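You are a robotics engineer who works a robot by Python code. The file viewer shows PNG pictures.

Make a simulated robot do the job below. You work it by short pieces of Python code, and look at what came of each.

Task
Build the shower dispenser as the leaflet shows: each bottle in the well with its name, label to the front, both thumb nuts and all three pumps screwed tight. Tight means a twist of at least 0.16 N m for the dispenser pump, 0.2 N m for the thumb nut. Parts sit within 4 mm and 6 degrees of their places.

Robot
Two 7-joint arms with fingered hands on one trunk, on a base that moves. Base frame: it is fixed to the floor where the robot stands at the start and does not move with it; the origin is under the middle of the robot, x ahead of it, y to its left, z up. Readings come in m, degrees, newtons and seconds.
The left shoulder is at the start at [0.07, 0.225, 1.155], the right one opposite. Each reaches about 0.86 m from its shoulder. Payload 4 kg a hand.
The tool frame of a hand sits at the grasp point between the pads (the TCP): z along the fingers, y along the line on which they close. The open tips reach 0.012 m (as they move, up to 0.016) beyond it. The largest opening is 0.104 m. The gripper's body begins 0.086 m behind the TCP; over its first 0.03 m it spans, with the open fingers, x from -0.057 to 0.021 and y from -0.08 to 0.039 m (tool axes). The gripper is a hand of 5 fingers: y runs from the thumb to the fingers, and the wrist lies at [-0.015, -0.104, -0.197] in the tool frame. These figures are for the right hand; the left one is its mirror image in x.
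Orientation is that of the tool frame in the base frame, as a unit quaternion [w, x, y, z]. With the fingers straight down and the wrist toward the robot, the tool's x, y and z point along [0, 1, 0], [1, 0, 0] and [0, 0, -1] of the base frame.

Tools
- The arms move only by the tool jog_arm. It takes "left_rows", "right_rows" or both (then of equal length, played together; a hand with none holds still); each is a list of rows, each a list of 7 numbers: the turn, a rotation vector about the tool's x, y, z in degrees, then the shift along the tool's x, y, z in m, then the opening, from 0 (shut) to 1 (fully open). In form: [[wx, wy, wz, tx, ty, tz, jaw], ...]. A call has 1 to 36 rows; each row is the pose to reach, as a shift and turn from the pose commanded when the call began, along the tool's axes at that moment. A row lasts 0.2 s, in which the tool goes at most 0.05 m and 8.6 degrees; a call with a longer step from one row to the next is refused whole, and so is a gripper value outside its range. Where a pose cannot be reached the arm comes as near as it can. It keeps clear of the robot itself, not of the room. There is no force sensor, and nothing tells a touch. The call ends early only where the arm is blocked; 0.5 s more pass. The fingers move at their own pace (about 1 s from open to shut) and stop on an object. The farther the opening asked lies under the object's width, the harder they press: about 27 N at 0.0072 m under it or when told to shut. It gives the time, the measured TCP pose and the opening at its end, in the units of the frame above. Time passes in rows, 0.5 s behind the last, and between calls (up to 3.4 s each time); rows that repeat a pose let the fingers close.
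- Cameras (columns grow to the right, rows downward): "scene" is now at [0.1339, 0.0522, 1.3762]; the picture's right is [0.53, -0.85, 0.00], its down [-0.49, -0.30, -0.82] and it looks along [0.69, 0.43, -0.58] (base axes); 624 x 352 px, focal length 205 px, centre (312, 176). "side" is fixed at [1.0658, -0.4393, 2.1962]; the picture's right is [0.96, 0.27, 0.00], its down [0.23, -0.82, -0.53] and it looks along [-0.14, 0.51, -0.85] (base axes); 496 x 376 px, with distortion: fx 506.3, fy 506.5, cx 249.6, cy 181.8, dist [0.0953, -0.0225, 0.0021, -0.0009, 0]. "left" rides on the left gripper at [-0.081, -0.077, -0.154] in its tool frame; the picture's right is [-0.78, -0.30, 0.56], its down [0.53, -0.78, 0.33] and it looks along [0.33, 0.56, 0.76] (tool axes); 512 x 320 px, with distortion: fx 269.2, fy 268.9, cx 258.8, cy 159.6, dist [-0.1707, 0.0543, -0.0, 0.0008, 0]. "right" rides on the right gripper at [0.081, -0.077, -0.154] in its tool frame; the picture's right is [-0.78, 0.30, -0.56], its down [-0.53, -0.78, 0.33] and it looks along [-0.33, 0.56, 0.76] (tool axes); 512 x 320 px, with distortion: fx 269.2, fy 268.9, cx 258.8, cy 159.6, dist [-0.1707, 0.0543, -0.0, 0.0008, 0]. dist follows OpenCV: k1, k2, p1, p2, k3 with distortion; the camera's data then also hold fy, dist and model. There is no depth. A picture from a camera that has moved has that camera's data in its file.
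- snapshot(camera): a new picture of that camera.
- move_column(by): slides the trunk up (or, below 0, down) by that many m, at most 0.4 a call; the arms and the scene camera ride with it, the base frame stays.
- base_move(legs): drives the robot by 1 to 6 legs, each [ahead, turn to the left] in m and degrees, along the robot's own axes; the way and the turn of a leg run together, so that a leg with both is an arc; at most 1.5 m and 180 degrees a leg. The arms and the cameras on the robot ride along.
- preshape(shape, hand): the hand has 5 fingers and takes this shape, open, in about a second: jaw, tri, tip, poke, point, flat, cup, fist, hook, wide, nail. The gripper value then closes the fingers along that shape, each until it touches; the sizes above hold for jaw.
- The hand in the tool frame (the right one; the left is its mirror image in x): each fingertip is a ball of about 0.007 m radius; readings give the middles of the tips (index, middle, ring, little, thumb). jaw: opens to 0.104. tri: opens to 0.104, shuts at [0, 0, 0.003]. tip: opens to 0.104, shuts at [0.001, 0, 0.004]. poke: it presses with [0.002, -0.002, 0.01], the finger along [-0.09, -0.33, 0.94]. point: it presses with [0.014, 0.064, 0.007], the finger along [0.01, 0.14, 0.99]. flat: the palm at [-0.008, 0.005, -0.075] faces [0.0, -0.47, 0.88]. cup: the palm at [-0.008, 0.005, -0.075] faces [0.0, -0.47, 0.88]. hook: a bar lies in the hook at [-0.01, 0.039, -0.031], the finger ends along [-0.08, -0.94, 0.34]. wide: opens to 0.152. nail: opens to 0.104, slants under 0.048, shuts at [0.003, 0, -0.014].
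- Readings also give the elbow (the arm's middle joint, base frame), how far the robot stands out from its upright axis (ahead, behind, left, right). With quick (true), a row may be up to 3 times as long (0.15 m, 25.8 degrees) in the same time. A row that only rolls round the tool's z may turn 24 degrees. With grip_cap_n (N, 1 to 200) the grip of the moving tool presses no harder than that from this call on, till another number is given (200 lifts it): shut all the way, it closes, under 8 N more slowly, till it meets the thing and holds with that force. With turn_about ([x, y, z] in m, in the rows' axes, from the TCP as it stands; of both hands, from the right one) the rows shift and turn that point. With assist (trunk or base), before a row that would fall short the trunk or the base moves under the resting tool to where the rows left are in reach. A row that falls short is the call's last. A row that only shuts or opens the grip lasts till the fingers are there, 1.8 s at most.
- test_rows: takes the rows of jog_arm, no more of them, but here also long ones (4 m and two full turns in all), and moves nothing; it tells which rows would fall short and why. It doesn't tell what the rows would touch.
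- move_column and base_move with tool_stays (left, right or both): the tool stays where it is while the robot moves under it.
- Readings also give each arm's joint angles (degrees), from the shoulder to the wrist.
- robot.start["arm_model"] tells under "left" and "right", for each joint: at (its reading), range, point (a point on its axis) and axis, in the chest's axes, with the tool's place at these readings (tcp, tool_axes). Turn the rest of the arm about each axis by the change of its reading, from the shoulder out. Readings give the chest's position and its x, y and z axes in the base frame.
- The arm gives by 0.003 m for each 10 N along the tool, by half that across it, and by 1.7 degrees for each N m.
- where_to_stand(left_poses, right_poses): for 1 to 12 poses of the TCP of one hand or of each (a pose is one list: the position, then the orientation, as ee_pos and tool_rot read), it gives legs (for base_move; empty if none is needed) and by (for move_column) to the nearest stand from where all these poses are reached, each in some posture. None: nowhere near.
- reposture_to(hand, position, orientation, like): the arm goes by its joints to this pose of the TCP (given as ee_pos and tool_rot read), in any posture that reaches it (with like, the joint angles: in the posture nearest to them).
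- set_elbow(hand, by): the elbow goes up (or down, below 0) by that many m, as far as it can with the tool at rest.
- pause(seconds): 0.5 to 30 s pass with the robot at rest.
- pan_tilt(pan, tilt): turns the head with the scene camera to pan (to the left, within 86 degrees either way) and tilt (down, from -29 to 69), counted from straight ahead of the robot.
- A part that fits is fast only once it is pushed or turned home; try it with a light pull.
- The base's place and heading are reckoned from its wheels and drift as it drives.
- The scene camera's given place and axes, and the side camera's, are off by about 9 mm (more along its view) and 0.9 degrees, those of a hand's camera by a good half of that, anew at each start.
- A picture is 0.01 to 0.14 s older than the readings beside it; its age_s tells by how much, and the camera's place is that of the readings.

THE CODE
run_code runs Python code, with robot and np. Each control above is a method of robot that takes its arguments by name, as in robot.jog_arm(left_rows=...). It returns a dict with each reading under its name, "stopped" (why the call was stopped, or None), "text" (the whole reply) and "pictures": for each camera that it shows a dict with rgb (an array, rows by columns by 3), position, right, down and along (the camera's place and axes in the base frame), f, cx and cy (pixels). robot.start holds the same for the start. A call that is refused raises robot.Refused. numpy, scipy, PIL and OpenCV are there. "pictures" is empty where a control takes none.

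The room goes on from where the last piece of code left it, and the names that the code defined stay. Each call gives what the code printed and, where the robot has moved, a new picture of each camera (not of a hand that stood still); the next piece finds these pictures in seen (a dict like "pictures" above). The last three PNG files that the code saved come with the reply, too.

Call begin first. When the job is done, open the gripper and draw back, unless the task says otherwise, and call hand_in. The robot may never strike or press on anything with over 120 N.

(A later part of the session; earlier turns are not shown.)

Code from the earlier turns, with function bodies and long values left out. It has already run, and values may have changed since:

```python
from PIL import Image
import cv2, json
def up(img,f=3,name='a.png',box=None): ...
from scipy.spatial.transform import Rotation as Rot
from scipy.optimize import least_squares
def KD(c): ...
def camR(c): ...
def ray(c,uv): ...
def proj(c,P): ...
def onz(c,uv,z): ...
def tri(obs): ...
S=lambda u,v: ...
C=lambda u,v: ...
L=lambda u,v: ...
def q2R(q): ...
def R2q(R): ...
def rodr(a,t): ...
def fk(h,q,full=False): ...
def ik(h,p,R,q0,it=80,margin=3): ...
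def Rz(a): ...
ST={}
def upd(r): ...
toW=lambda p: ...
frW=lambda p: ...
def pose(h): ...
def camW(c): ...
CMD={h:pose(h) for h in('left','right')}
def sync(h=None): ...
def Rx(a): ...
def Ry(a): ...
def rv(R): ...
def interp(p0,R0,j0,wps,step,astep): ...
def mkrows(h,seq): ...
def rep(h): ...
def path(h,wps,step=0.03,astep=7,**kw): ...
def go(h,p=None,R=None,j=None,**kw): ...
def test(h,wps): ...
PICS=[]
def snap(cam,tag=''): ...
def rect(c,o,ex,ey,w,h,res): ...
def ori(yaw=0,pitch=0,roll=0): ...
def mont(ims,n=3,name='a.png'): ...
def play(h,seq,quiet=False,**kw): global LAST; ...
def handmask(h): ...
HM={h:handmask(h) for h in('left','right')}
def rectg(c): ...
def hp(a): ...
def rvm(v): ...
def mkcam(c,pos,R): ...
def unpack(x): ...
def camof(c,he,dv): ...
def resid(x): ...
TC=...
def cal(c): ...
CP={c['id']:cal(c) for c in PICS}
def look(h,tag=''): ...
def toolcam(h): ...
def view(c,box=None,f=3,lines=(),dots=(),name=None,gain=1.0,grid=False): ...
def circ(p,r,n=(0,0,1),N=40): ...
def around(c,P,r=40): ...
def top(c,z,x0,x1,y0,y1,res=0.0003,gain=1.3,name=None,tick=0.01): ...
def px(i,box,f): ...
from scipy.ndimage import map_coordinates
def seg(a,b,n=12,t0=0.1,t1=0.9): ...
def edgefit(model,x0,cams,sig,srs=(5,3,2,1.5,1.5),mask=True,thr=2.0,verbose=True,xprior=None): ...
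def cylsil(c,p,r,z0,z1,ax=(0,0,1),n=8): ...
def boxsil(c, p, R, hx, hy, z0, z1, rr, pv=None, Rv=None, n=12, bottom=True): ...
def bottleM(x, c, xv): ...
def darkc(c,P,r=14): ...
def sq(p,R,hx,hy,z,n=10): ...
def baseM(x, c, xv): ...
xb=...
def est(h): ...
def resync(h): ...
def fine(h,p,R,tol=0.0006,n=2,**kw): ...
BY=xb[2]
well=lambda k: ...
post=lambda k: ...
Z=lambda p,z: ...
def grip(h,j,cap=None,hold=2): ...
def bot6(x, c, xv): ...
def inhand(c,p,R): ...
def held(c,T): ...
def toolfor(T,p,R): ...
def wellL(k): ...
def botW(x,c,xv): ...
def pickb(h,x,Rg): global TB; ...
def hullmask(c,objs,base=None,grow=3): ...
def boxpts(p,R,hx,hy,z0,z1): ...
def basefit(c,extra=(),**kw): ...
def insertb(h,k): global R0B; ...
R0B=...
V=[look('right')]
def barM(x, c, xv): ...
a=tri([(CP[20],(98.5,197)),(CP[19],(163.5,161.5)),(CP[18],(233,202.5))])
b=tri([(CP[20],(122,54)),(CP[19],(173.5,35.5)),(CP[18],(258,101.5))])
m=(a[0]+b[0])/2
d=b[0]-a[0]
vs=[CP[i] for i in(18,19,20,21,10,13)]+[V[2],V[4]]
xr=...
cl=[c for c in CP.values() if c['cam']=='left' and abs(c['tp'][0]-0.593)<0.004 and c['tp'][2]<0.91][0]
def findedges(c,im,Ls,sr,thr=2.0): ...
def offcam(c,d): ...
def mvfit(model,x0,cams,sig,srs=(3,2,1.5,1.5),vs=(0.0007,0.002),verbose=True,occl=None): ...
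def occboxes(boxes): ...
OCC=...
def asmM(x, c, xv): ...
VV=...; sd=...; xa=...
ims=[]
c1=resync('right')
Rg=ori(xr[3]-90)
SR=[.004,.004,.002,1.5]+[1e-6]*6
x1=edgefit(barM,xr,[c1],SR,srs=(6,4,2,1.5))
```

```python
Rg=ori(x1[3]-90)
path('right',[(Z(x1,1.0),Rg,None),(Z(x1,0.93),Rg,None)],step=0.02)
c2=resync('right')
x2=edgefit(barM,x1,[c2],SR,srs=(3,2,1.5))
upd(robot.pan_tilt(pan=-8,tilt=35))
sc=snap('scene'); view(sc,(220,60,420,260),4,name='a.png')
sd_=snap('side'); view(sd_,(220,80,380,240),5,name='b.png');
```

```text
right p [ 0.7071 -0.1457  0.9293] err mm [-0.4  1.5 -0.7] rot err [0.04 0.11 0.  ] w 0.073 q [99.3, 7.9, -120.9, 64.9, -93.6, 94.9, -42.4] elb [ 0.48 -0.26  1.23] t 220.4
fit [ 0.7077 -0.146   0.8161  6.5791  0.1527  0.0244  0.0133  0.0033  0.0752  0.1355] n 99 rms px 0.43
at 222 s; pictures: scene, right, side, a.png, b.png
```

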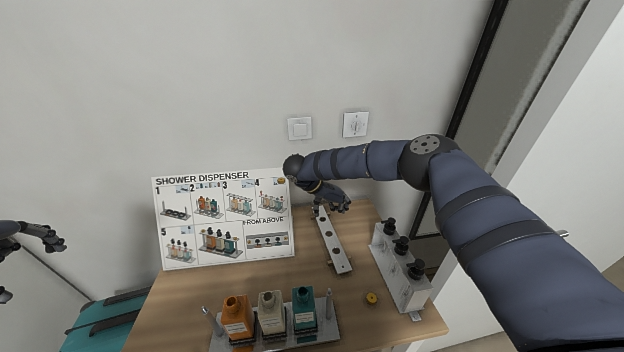

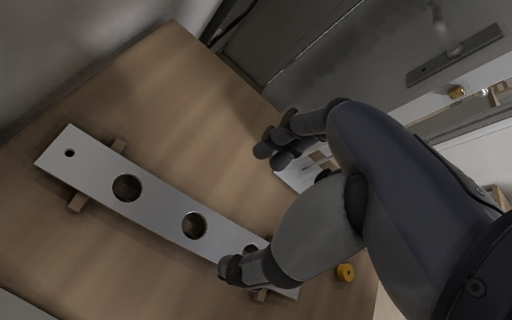

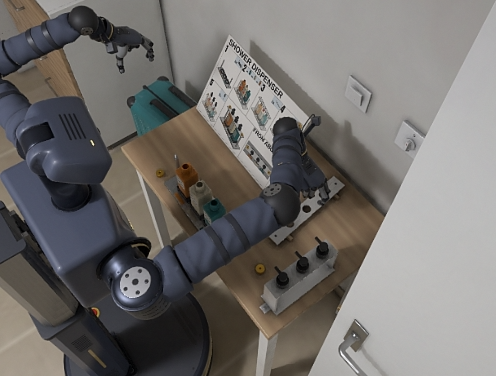

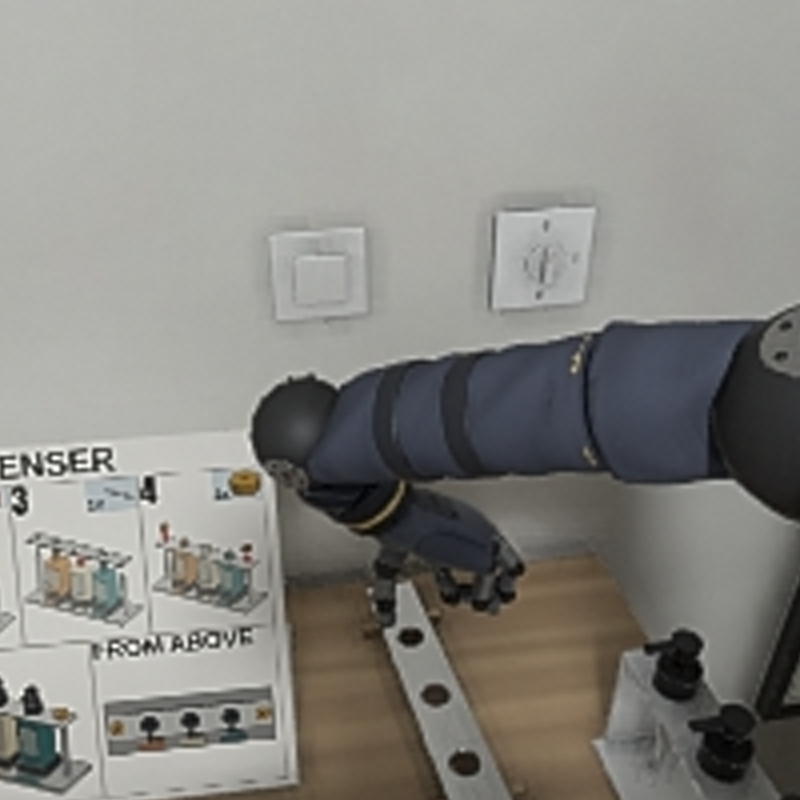

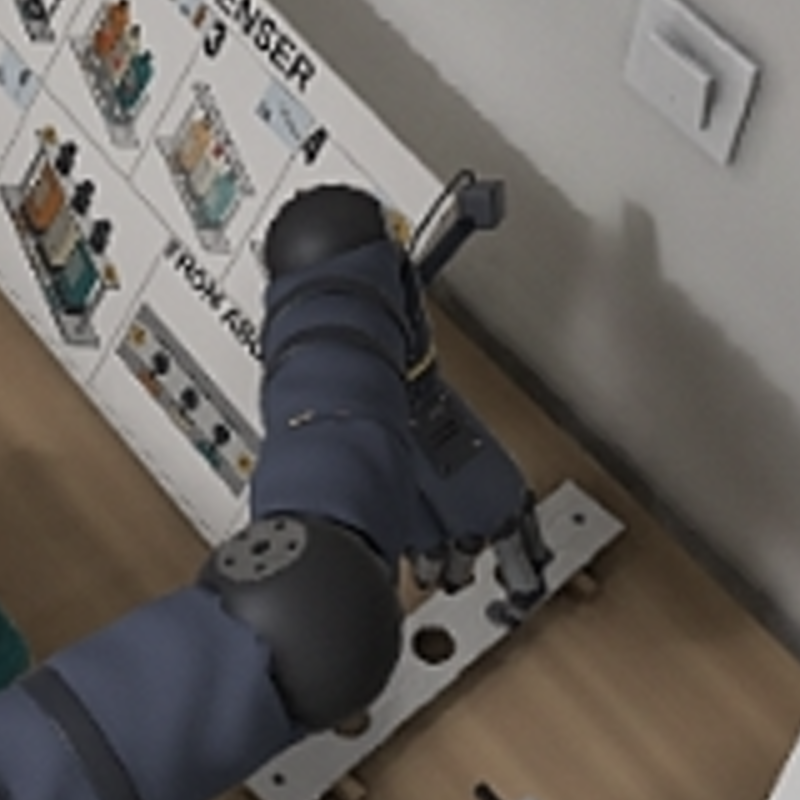

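```python
TRc=tri([(CP[10],(300,38)),(CP[17],(358,36)),(CP[16],(277,50)),(CP[12],(304,80))]); BRc=tri([(CP[17],(241,157)),(CP[19],(84,88)),(CP[13],(156,143))]); print(TRc,BRc)
pg=Z(x2,0.818); Rg=ori(x2[3]-90)
for nm,t in(('wrist',[-0.015,-0.104,-0.197]),('cam',TC['right'][0])):
    P=pg+Rg@t; E=seg(BRc[0],TRc[0],50,0,1)
    print(nm,P,min(np.linalg.norm(E-(P+[0,0,dz]),axis=1).min() for dz in np.linspace(0,0.11,12)))
```

```text
(array([ 0.7918, -0.0155,  1.0655]), [[0.4, -0.9], [-0.4, -1.1], [0.3, 2.6], [-0.7, -0.4]]) (array([ 0.6539, -0.0137,  0.8015]), [[2.7, -1.8], [-3.5, 6.7], [-0.8, -3.1]])
wrist [ 0.6808 -0.0444  1.015 ] 0.08054119304512403
cam [ 0.7748 -0.061   0.966 ] 0.04574046527082554
at 222 s; pictures: none, as the robot has not moved
```

```python
go('right',Z(x2,0.85),Rg,0.66,step=0.02,quiet=True)
c3=resync('right'); x3=edgefit(barM,x2,[c3],SR,srs=(3,2,1.5))
Rg=ori(x3[3]-90)
c4=fine('right',Z(x3,x3[2]+0.0012),Rg,step=0.01,n=2)
x4=edgefit(barM,x3,[c4],SR,srs=(3,2,1.5)); print(inhand(c4,x4[:3],Rz(x4[3]))[0]*1000)
view(c4,(0,0,400,320),3,barM(x4,c4,x4),name='a.png',gain=1.4);
```

```text
fit [ 0.7064 -0.146   0.8156  6.7088  0.1527  0.0244  0.0133  0.0033  0.0752  0.1355] n 94 rms px 0.64
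right fine err mm [ 0.3  1.2 -1. ] deg [ 0.04  0.23 -0.03] w 0.0688 q [85.6, 5.0, -120.4, 55.8, -101.9, 89.0, -41.6] t 224.7
fit [ 0.707  -0.145   0.8157  6.4944  0.1527  0.0244  0.0133  0.0033  0.0752  0.1355] n 82 rms px 0.69
[0.3969 0.2304 0.0926]
at 225 s; pictures: scene, right, side, a.png
```

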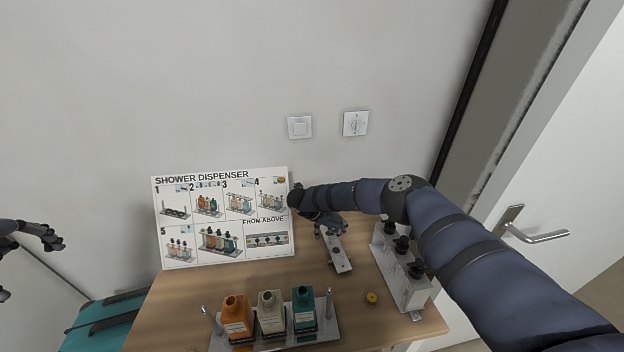

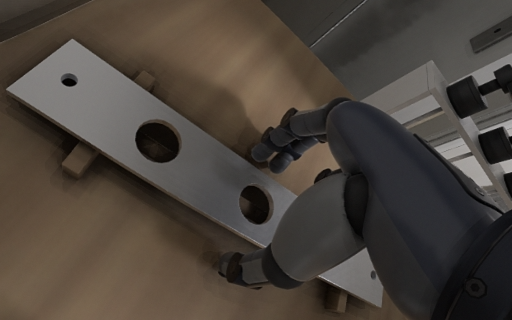

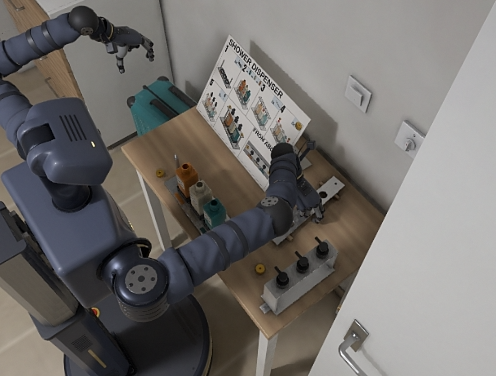

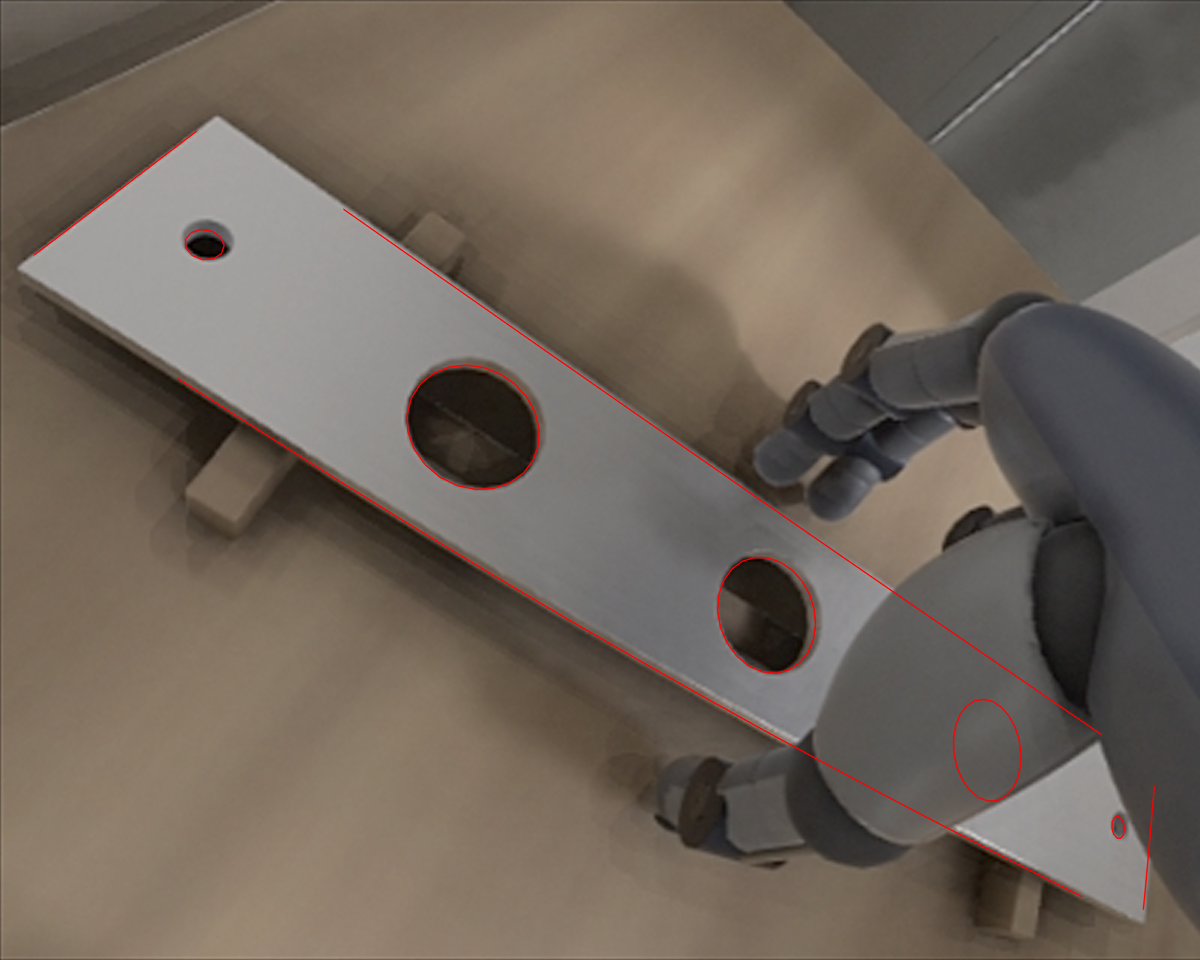

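```python
def arc(p,r,R,a0,a1,N):
    t=np.radians(np.linspace(a0,a1,N))[:,None]; return p+r*(np.cos(t)*R[:,0]+np.sin(t)*R[:,1])
def bar6(x,c,xv):
    # 0-2 top centre, 3-5 rotvec deg on R0B, 6 hl,7 hw,8 rbig,9 rsmall,10 thick
    p=x[:3];R=rvm(np.radians(x[3:6]))@R0B; Rv=rvm(np.radians(xv[3:6]))@R0B; e=(c['position']-xv[:3])@Rv
    L=sq(p,R,x[6],x[7],0,16)
    L[1]=seg(p+R@[x[6],-x[7],0],p+R@[-x[6],-x[7],0],40,0.02,0.98); L[3]=seg(p+R@[x[6],x[7],0],p+R@[-x[6],x[7],0],40,0.02,0.98)
    for u,r,N in((-.075,x[8],28),(0,x[8],28),(.075,x[8],28),(-.135,x[9],14),(.135,x[9],14)):
        L.append(arc(p+R@[u,0,0],r,R,0,360,N))
        a=np.degrees(np.arctan2(-e[1],u-e[0])); L.append(arc(p+R@[u,0,-x[10]],r,R,a-50,a+50,8))
    return L
def automask(c,poly):
    m=np.full((320,512),255,np.uint8); cv2.fillPoly(m,[np.array(poly,np.int32)],0); return m
MB=automask(None,[(345,88),(512,195),(512,320),(392,320),(378,275),(364,254),(320,280),(290,294),(212,292),(212,246),(262,240),(275,205),(290,190),(245,165),(248,135),(275,108)])
cs=[]
for c in(c1,c2,c3,c4):
    d=dict(c); d['mask']=MB; cs.append(d)
R0B=Rz(6.5)
xB,cc,sd=mvfit(bar6,[0.707,-0.145,0.8175,0,0,0,0.152,0.024,0.014,0.004,0.004],cs,[.003,.003,.003,.5,.5,1,.002,.001,.001,.001,.001],srs=(2,1.5,1.2,1.0))
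print(sd*1000); print(inhand(cc[3],xB[:3],rvm(np.radians(xB[3:6]))@R0B))
view(cc[3],(0,20,400,320),3.5,bar6(xB,cc[3],xB),name='a.png',gain=1.4);
```

```text
mv [ 0.7072 -0.1458  0.8172 -0.1435 -0.0559 -0.0689  0.1519  0.024   0.0138  0.004   0.0044] n 792 rms 0.27
[  0.3651   0.3688   0.3692 253.076   76.931   61.6336   0.0786   0.0521   0.0312   0.0445   0.1156]
(array([ 0.0005,  0.0005, -0.001 ]), array([[ 1.    ,  0.0046, -0.0049],
       [ 0.0046, -1.    , -0.0026],
       [-0.0049,  0.0026, -1.    ]]))
at 225 s; pictures: a.png
```

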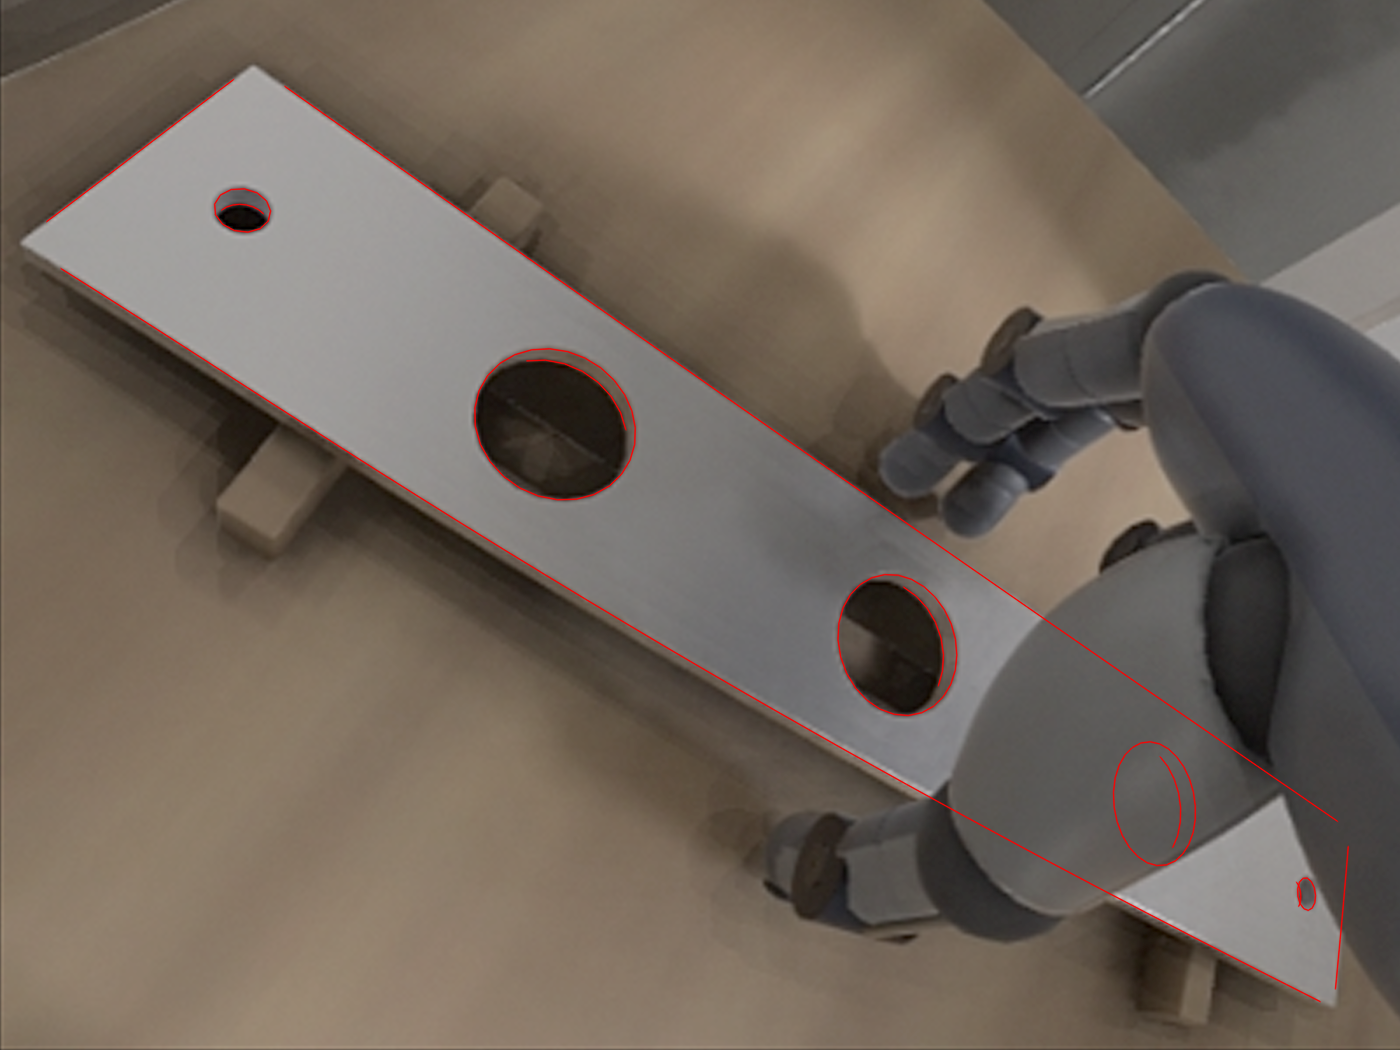

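```python
p,R=CMD['right']; go('right',p+[0,0,0.0017],quiet=True)
grip('right',0.53); grip('right',0.0,18)
def barfit(c,p0,R0,sig=(.002,.002,.002,3,2,1.5),srs=(3,2,1.5,1.2),verbose=True):
    global R0B
    R0B=R0; d=dict(c); d['mask']=MB
    x=edgefit(bar6,[*p0,0,0,0,*xB[6:]],[d],list(sig)+[1e-6]*5,srs=srs,verbose=verbose)
    return x[:3],rvm(np.radians(x[3:6]))@R0,x
c=resync('right'); pb,Rb,x=barfit(c,xB[:3],Rz(6.45)); TBar=inhand(c,pb,Rb); print(TBar[0]*1000,rv(TBar[1]@np.diag([1,-1,-1])))
p,R=CMD['right']; go('right',p+[0,0,0.025],step=0.005)
c=resync('right'); pb,Rb,x=barfit(c,*held(c,TBar)); TBar=inhand(c,pb,Rb); print(TBar[0]*1000,rv(TBar[1]@np.diag([1,-1,-1])))
view(c,(0,20,400,320),3,bar6(x,c,x),name='a.png',gain=1.4);
```

```text
right width 0.0551 tips [[8.0, 34.4, 4.1], [-8.6, 34.8, 4.4], [-0.4, -35.9, 3.4]]
right width 0.03 tips [[7.6, 16.6, 1.4], [-10.3, 14.8, -0.1], [0.7, -8.4, -0.2]]
fit [ 0.7074 -0.1442  0.8205  1.6596  0.6138  0.0326  0.1519  0.024   0.0138  0.004   0.0044] n 56 rms px 0.4
[ 1.4354 -2.1382 -3.8043] [ 1.6175 -0.2581  0.2538]
right p [ 0.7053 -0.1446  0.8434] err mm [-1.   1.9  1.7] rot err [ 0.11 -0.   -0.04] w 0.0075 q [88.8, 6.5, -119.5, 59.6, -100.9, 91.3, -41.1] elb [ 0.48 -0.25  1.17] t 229.5
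fit [ 0.7083 -0.1397  0.8505  2.2829  0.8184 -0.1908  0.1519  0.024   0.0138  0.004   0.0044] n 50 rms px 0.4
[ 2.9563 -3.7915 -6.4248] [ 3.9802 -0.8057  0.4429]
at 230 s; pictures: scene, right, side, a.png
```

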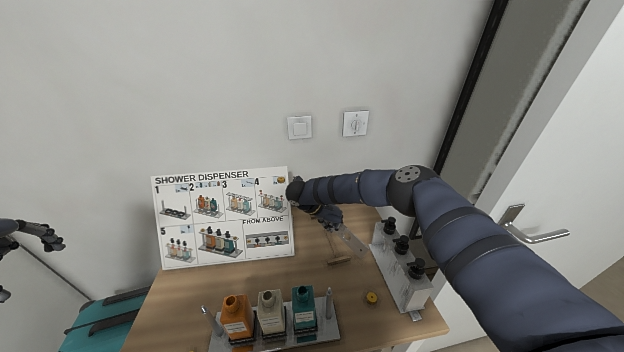

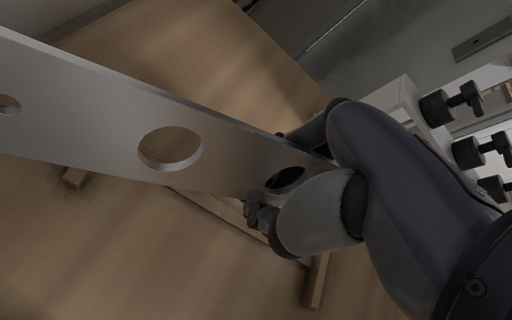

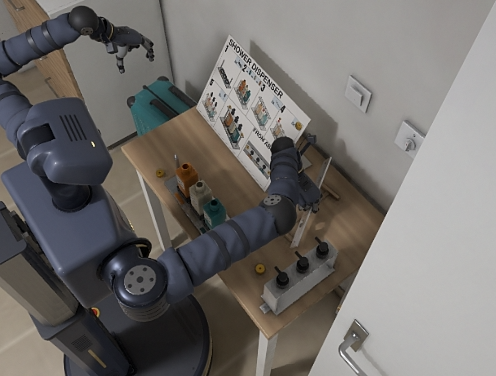

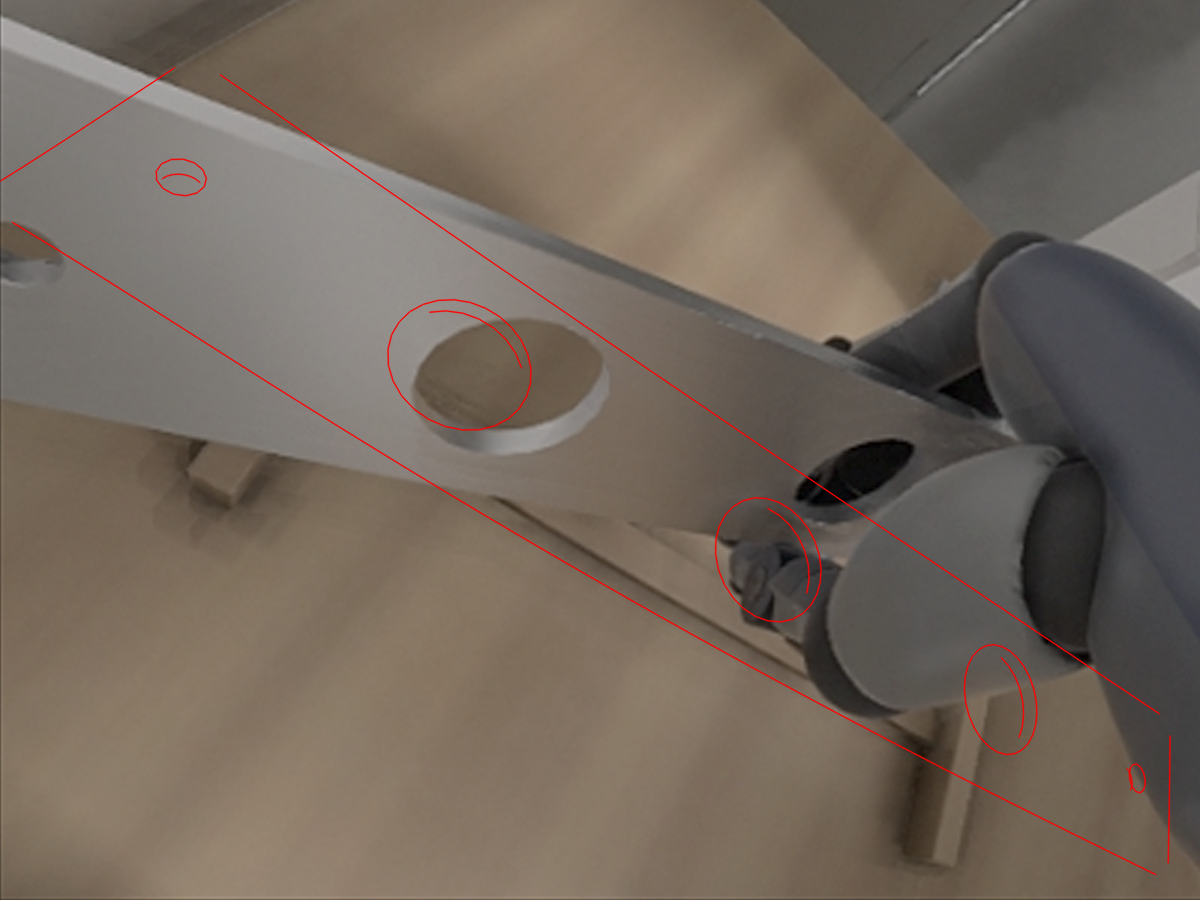

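```python
print(ST['right_fingertips'])
cprev=CP[len(PICS)-2]
cn=look('right')
mont([view(cprev,None,1.5,gain=1.4),view(cn,None,1.5,gain=1.4)],2)
sc=snap('scene'); a=view(sc,(270,160,420,290),6,gain=1.2)
sd_=snap('side'); b=view(sd_,(255,135,365,265),6,gain=1.2)
Image.fromarray(np.hstack([a,b])).save('b.png')
```

```text
[[0.0083, 0.0049, 0.0016], [-0.0099, 0.0058, 0.0007], [-0.0248, -0.0047, -0.0661], [-0.0365, -0.005, -0.0709], [0.0002, -0.003, -0.0004]]
at 230 s; pictures: a.png, b.png
```

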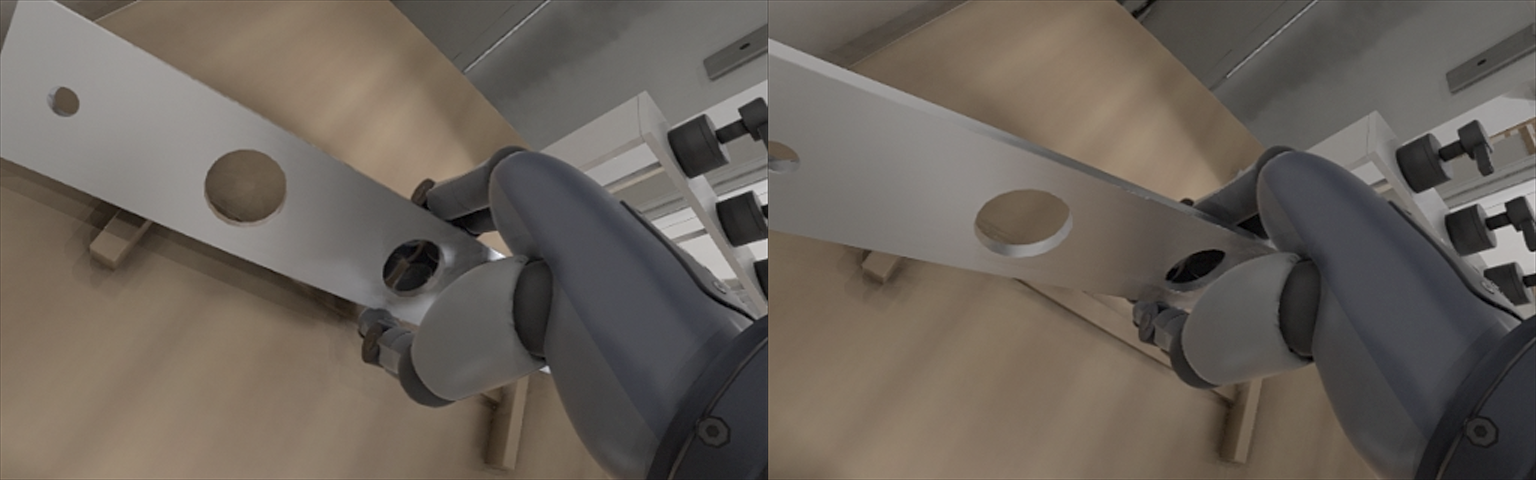

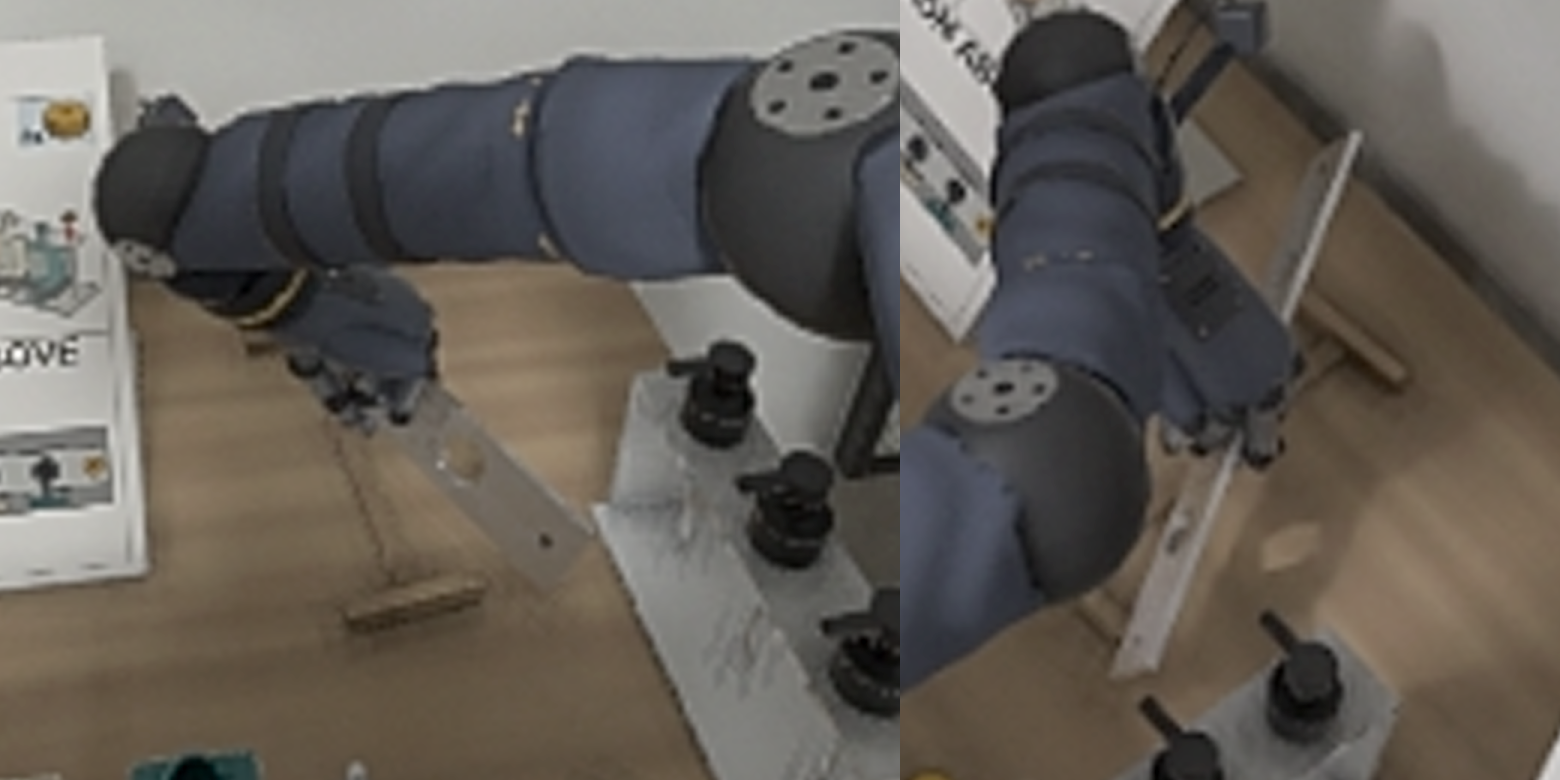

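```python
def linedist(c,P,a,b):
    # distance of 3D points from the plane through the camera and two pixels (in px-like units)
    o,d1=ray(c,a);_,d2=ray(c,b); n=np.cross(d1,d2);n/=np.linalg.norm(n); v=P-o
    return (v@n)/np.linalg.norm(v,axis=1)*270
def f(x):
    R=rvm(x[3:]);p=x[:3]; W=lambda *a:p+np.array(a)@R.T
    return np.r_[(proj(cn,W([.075,0,0],[0,0,0],[.135,0,0]))-[(170,148),(285,177),(0,104)]).ravel()*[1,1,1,1,.3,.5],
      linedist(cn,W([.1,-.024,0],[0,-.024,0]),(20,42),(200,113)),linedist(cn,W([.1,.024,0],[0,.024,0]),(5,133),(230,197))]
o=least_squares(f,np.r_[0.707,-0.155,0.865,Rot.from_matrix(Rz(10)@Rx(-60)).as_rotvec()]); print(o.fun)
pb,Rb=o.x[:3],rvm(o.x[3:])
MB=automask(None,[(345,88),(512,195),(512,320),(240,320),(240,195),(275,200),(330,165),(270,132),(325,105)])
pb,Rb,x=barfit(cn,pb,Rb,sig=(.005,.005,.005,5,5,5))
print(pb,Rot.from_matrix(Rb).as_euler('ZYX',degrees=True)); TBar=inhand(cn,pb,Rb); print(TBar[0]*1000,TBar[1])
print('corners',[np.round(pb+Rb@[a*.152,b*.024,0],3) for a in(1,-1) for b in(1,-1)])
view(cn,(0,0,400,320),3,bar6(x,cn,x),name='a.png',gain=1.4)
view(sc,(270,160,420,290),5,bar6(x,sc,x),gain=1.2,name='b.png');
```

```text
[-0.7749 -0.6832 -0.4874  3.9611  2.4398 -2.4678 -0.1063 -0.2001  3.3804 -4.8878]
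fit [ 0.7073 -0.1541  0.8727  2.2014  3.1534  0.0271  0.1519  0.024   0.0138  0.004   0.0044] n 83 rms px 0.56
[ 0.7073 -0.1541  0.8727] [ 28.9883  -6.6679 -69.4224]
[  0.2663  10.336  -28.646 ] [[ 0.9189 -0.0304 -0.3933]
 [-0.3766 -0.364  -0.8519]
 [-0.1172  0.9309 -0.3459]]
corners [array([ 0.838, -0.072,  0.868]), array([ 0.841, -0.09 ,  0.913]), array([ 0.573, -0.219,  0.833]), array([ 0.577, -0.236,  0.877])]
at 230 s; pictures: a.png, b.png
```

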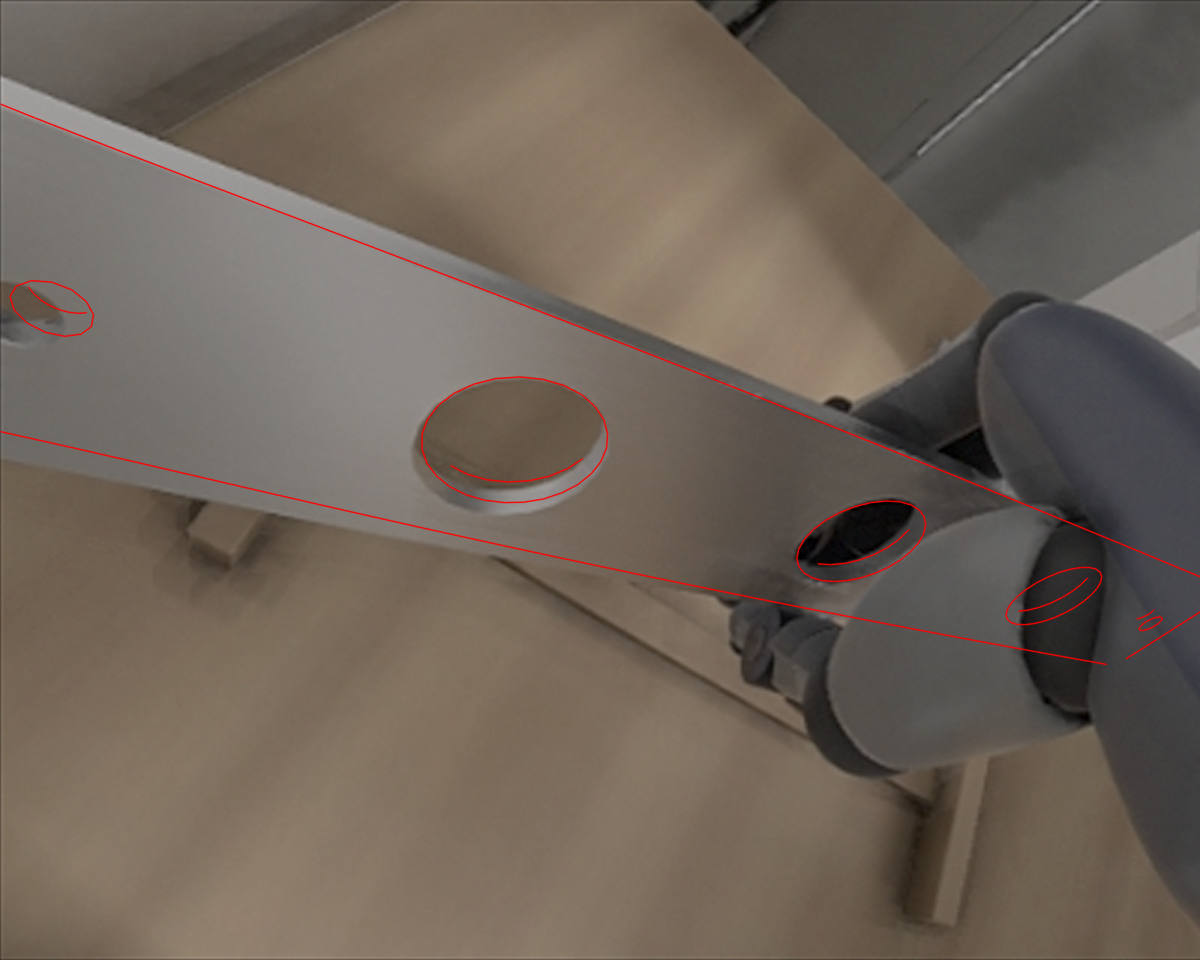

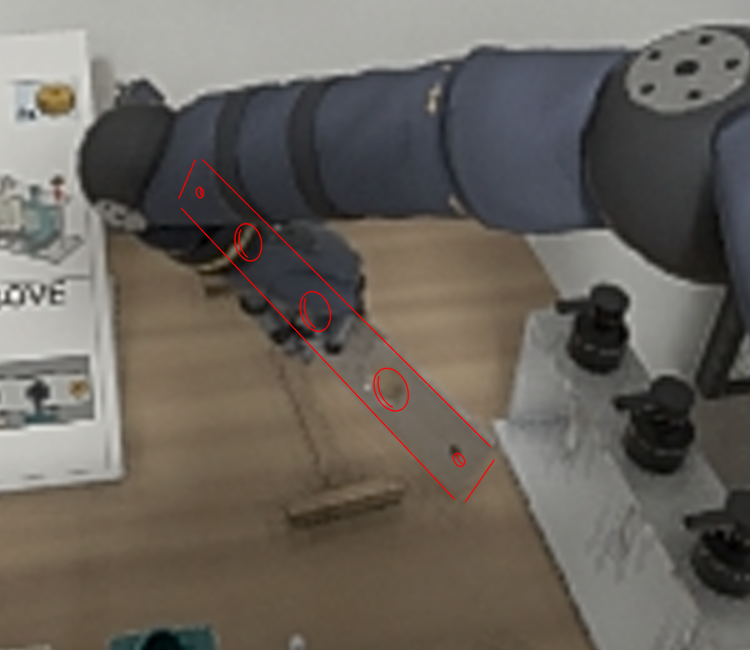

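```python
resync('right'); p,R=CMD['right']
test('right',[([0.685,-0.135,0.85],ori(-105),None),([0.685,-0.128,0.82],ori(-105),None)])
go('right',[0.685,-0.135,0.848],ori(-104),step=0.004,astep=2.5)
cm=resync('right')
sc=snap('scene'); a=view(sc,(270,160,420,290),6,gain=1.2)
sd_=snap('side'); b=view(sd_,(255,135,365,265),6,gain=1.2)
Image.fromarray(np.hstack([a,b])).save('b.png')
view(cm,(0,0,400,320),3,name='a.png',gain=1.5)
top(cn,0.808,0.58,0.84,-0.21,-0.09,res=0.0003,gain=1.6,name='c.png');
```

```text
every row is in reach
right fingertips at the last pose, as now bent (base frame): [[1.044, 0.324, 0.817], [1.03, 0.313, 0.818], [1.011, 0.313, 0.885], [1.001, 0.306, 0.89], [1.033, 0.326, 0.819]]
right p [ 0.6855 -0.1349  0.8476] err mm [ 0.5  0.1 -0.4] rot err [-0.06 -0.1  -0.21] w 0.0027 q [86.4, 3.1, -116.1, 51.5, -93.5, 100.1, -27.6] elb [ 0.48 -0.23  1.16] t 231.7
at 232 s; pictures: scene, right, side, b.png, a.png, c.png
```

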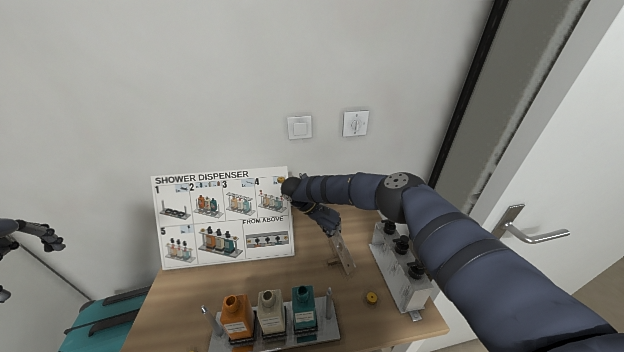

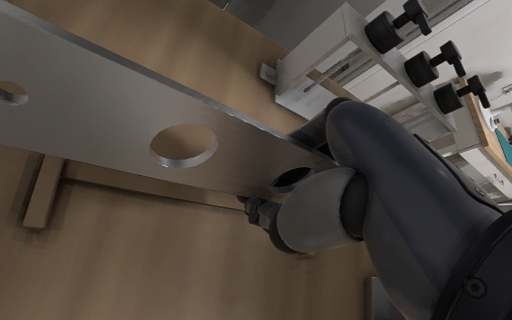

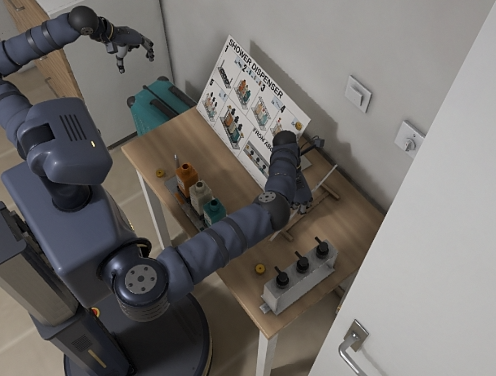

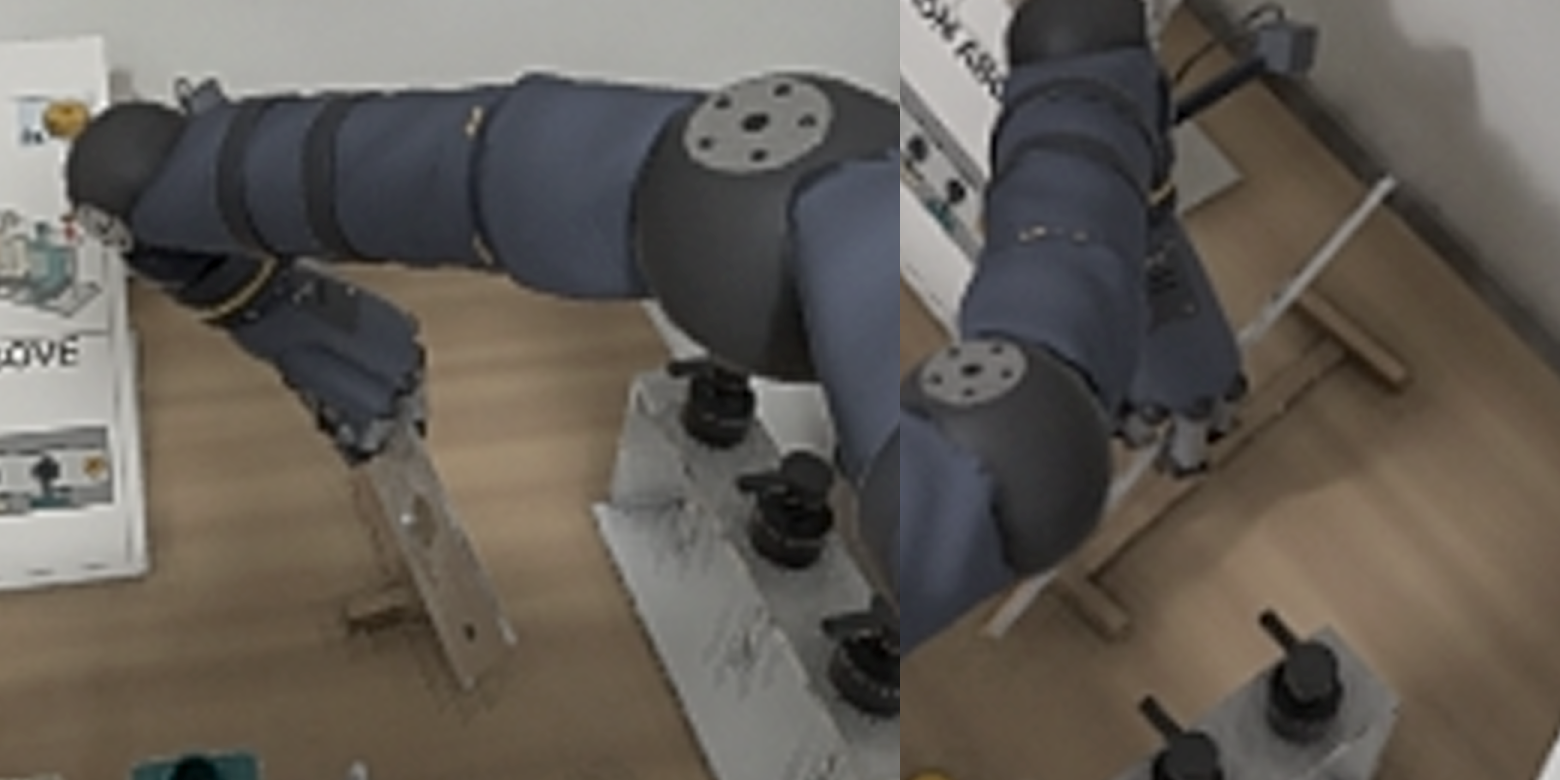

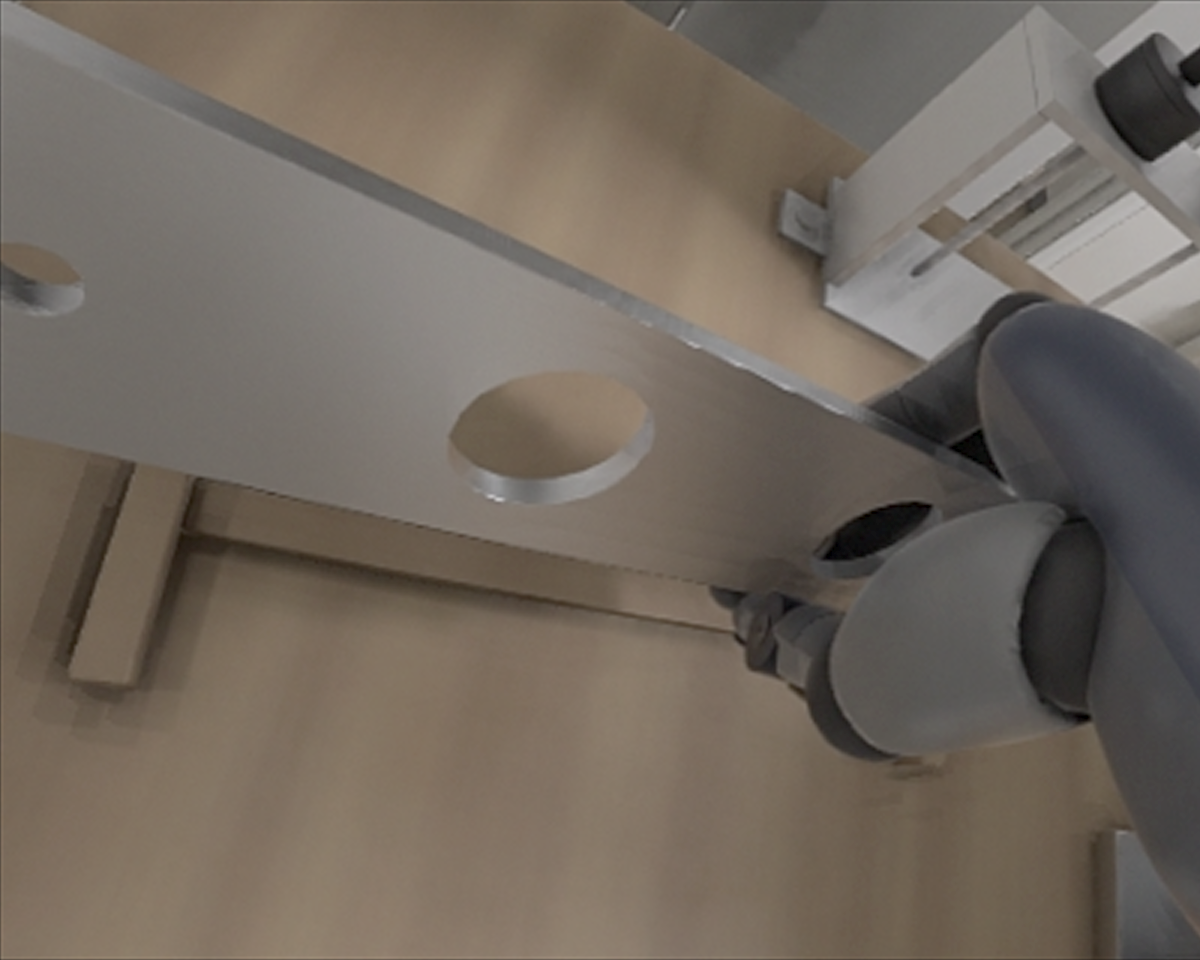

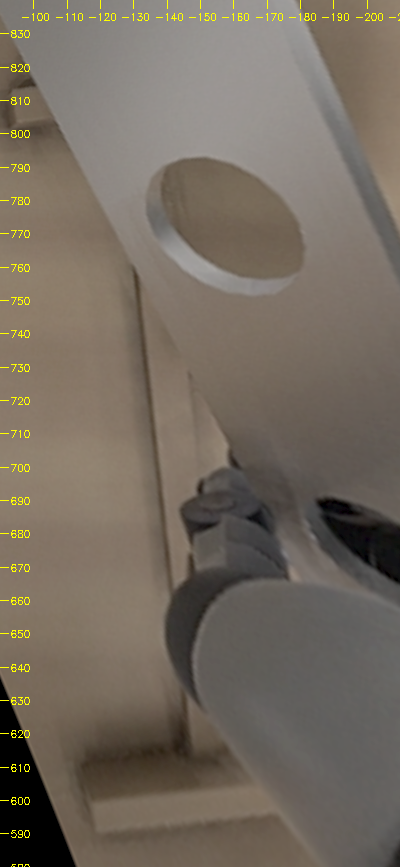

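```python
path('right',[([0.685,-0.130,0.838],ori(-104),None,3),([0.685,-0.129,0.8165],ori(-104),None,8)])
ims=[look('right')['rgb']]
for j in(0.12,0.25):
    path('right',[(None,None,j,4)],quiet=True,grip_cap_n=6); ims.append(look('right')['rgb']); print(ST['right_width'])
ims.append(cv2.resize(snap('side')['rgb'][150:260,220:396],(512,320),interpolation=cv2.INTER_CUBIC))
mont([(255*(i/255.)**0.7).astype(np.uint8) for i in ims],2)
```

```text
right p [ 0.6842 -0.1295  0.8163] err mm [-0.8 -0.5 -0.2] rot err [-0.23  0.28 -0.1 ] w 0.0016 q [82.6, 0.4, -117.0, 46.2, -94.5, 98.1, -28.7] elb [ 0.48 -0.21  1.14] t 234.4
0.0124
0.026
at 238 s; pictures: scene, right, side, a.png
```

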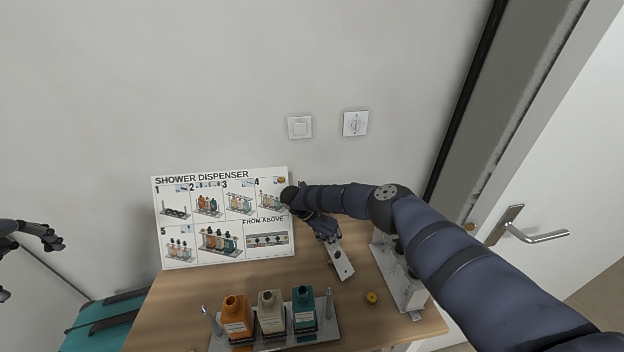

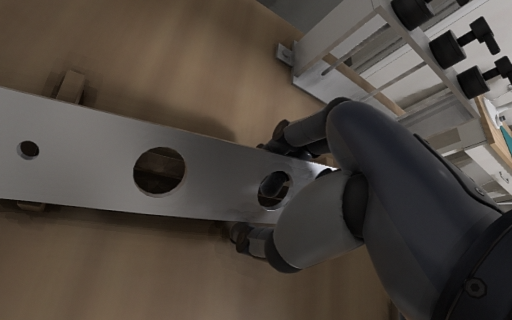

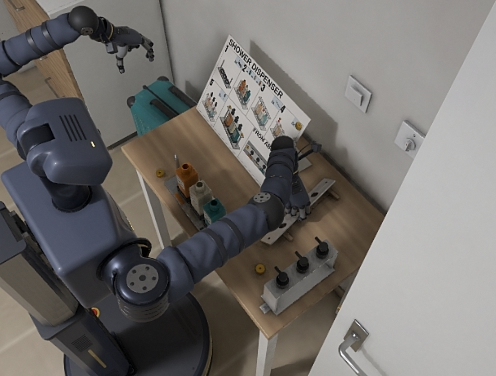

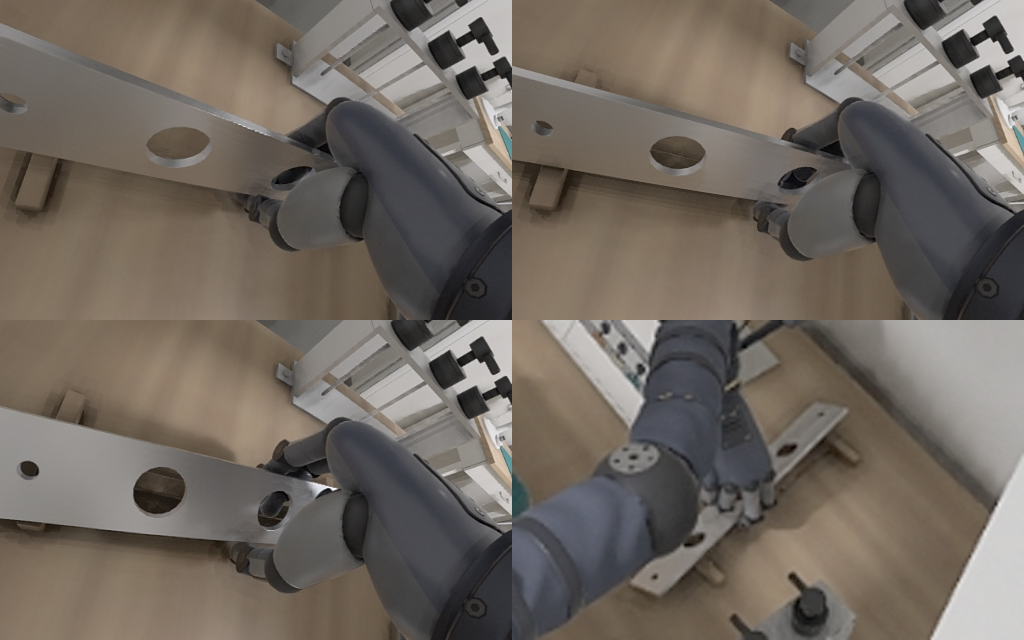

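```python
p,R=CMD['right']; yd=R[:,1]
path('right',[(p+yd*0.009,None,0.42,5)],quiet=True); ims=[look('right')['rgb']]
path('right',[(p+yd*0.016,None,0.62,5)],quiet=True); ims.append(look('right')['rgb'])
path('right',[(p+yd*0.016,None,0.75,2)],quiet=True)
path('right',[(p+yd*0.014+[0,0,0.04],None,None,4),([0.69,-0.14,0.90],ori(-85),None)]); c=resync('right'); ims.append(c['rgb'])
ims.append(cv2.resize(snap('side')['rgb'][150:260,220:396],(512,320),interpolation=cv2.INTER_CUBIC))
mont([(255*(i/255.)**0.7).astype(np.uint8) for i in ims],2)
```

```text
right p [ 0.6907 -0.1414  0.9009] err mm [ 0.7 -1.4  0.9] rot err [ 0.06 -0.15 -0.09] w 0.0783 q [94.8, 9.5, -116.5, 67.9, -98.4, 97.3, -37.5] elb [ 0.48 -0.26  1.21] t 243.6
at 244 s; pictures: scene, right, side, a.png
```

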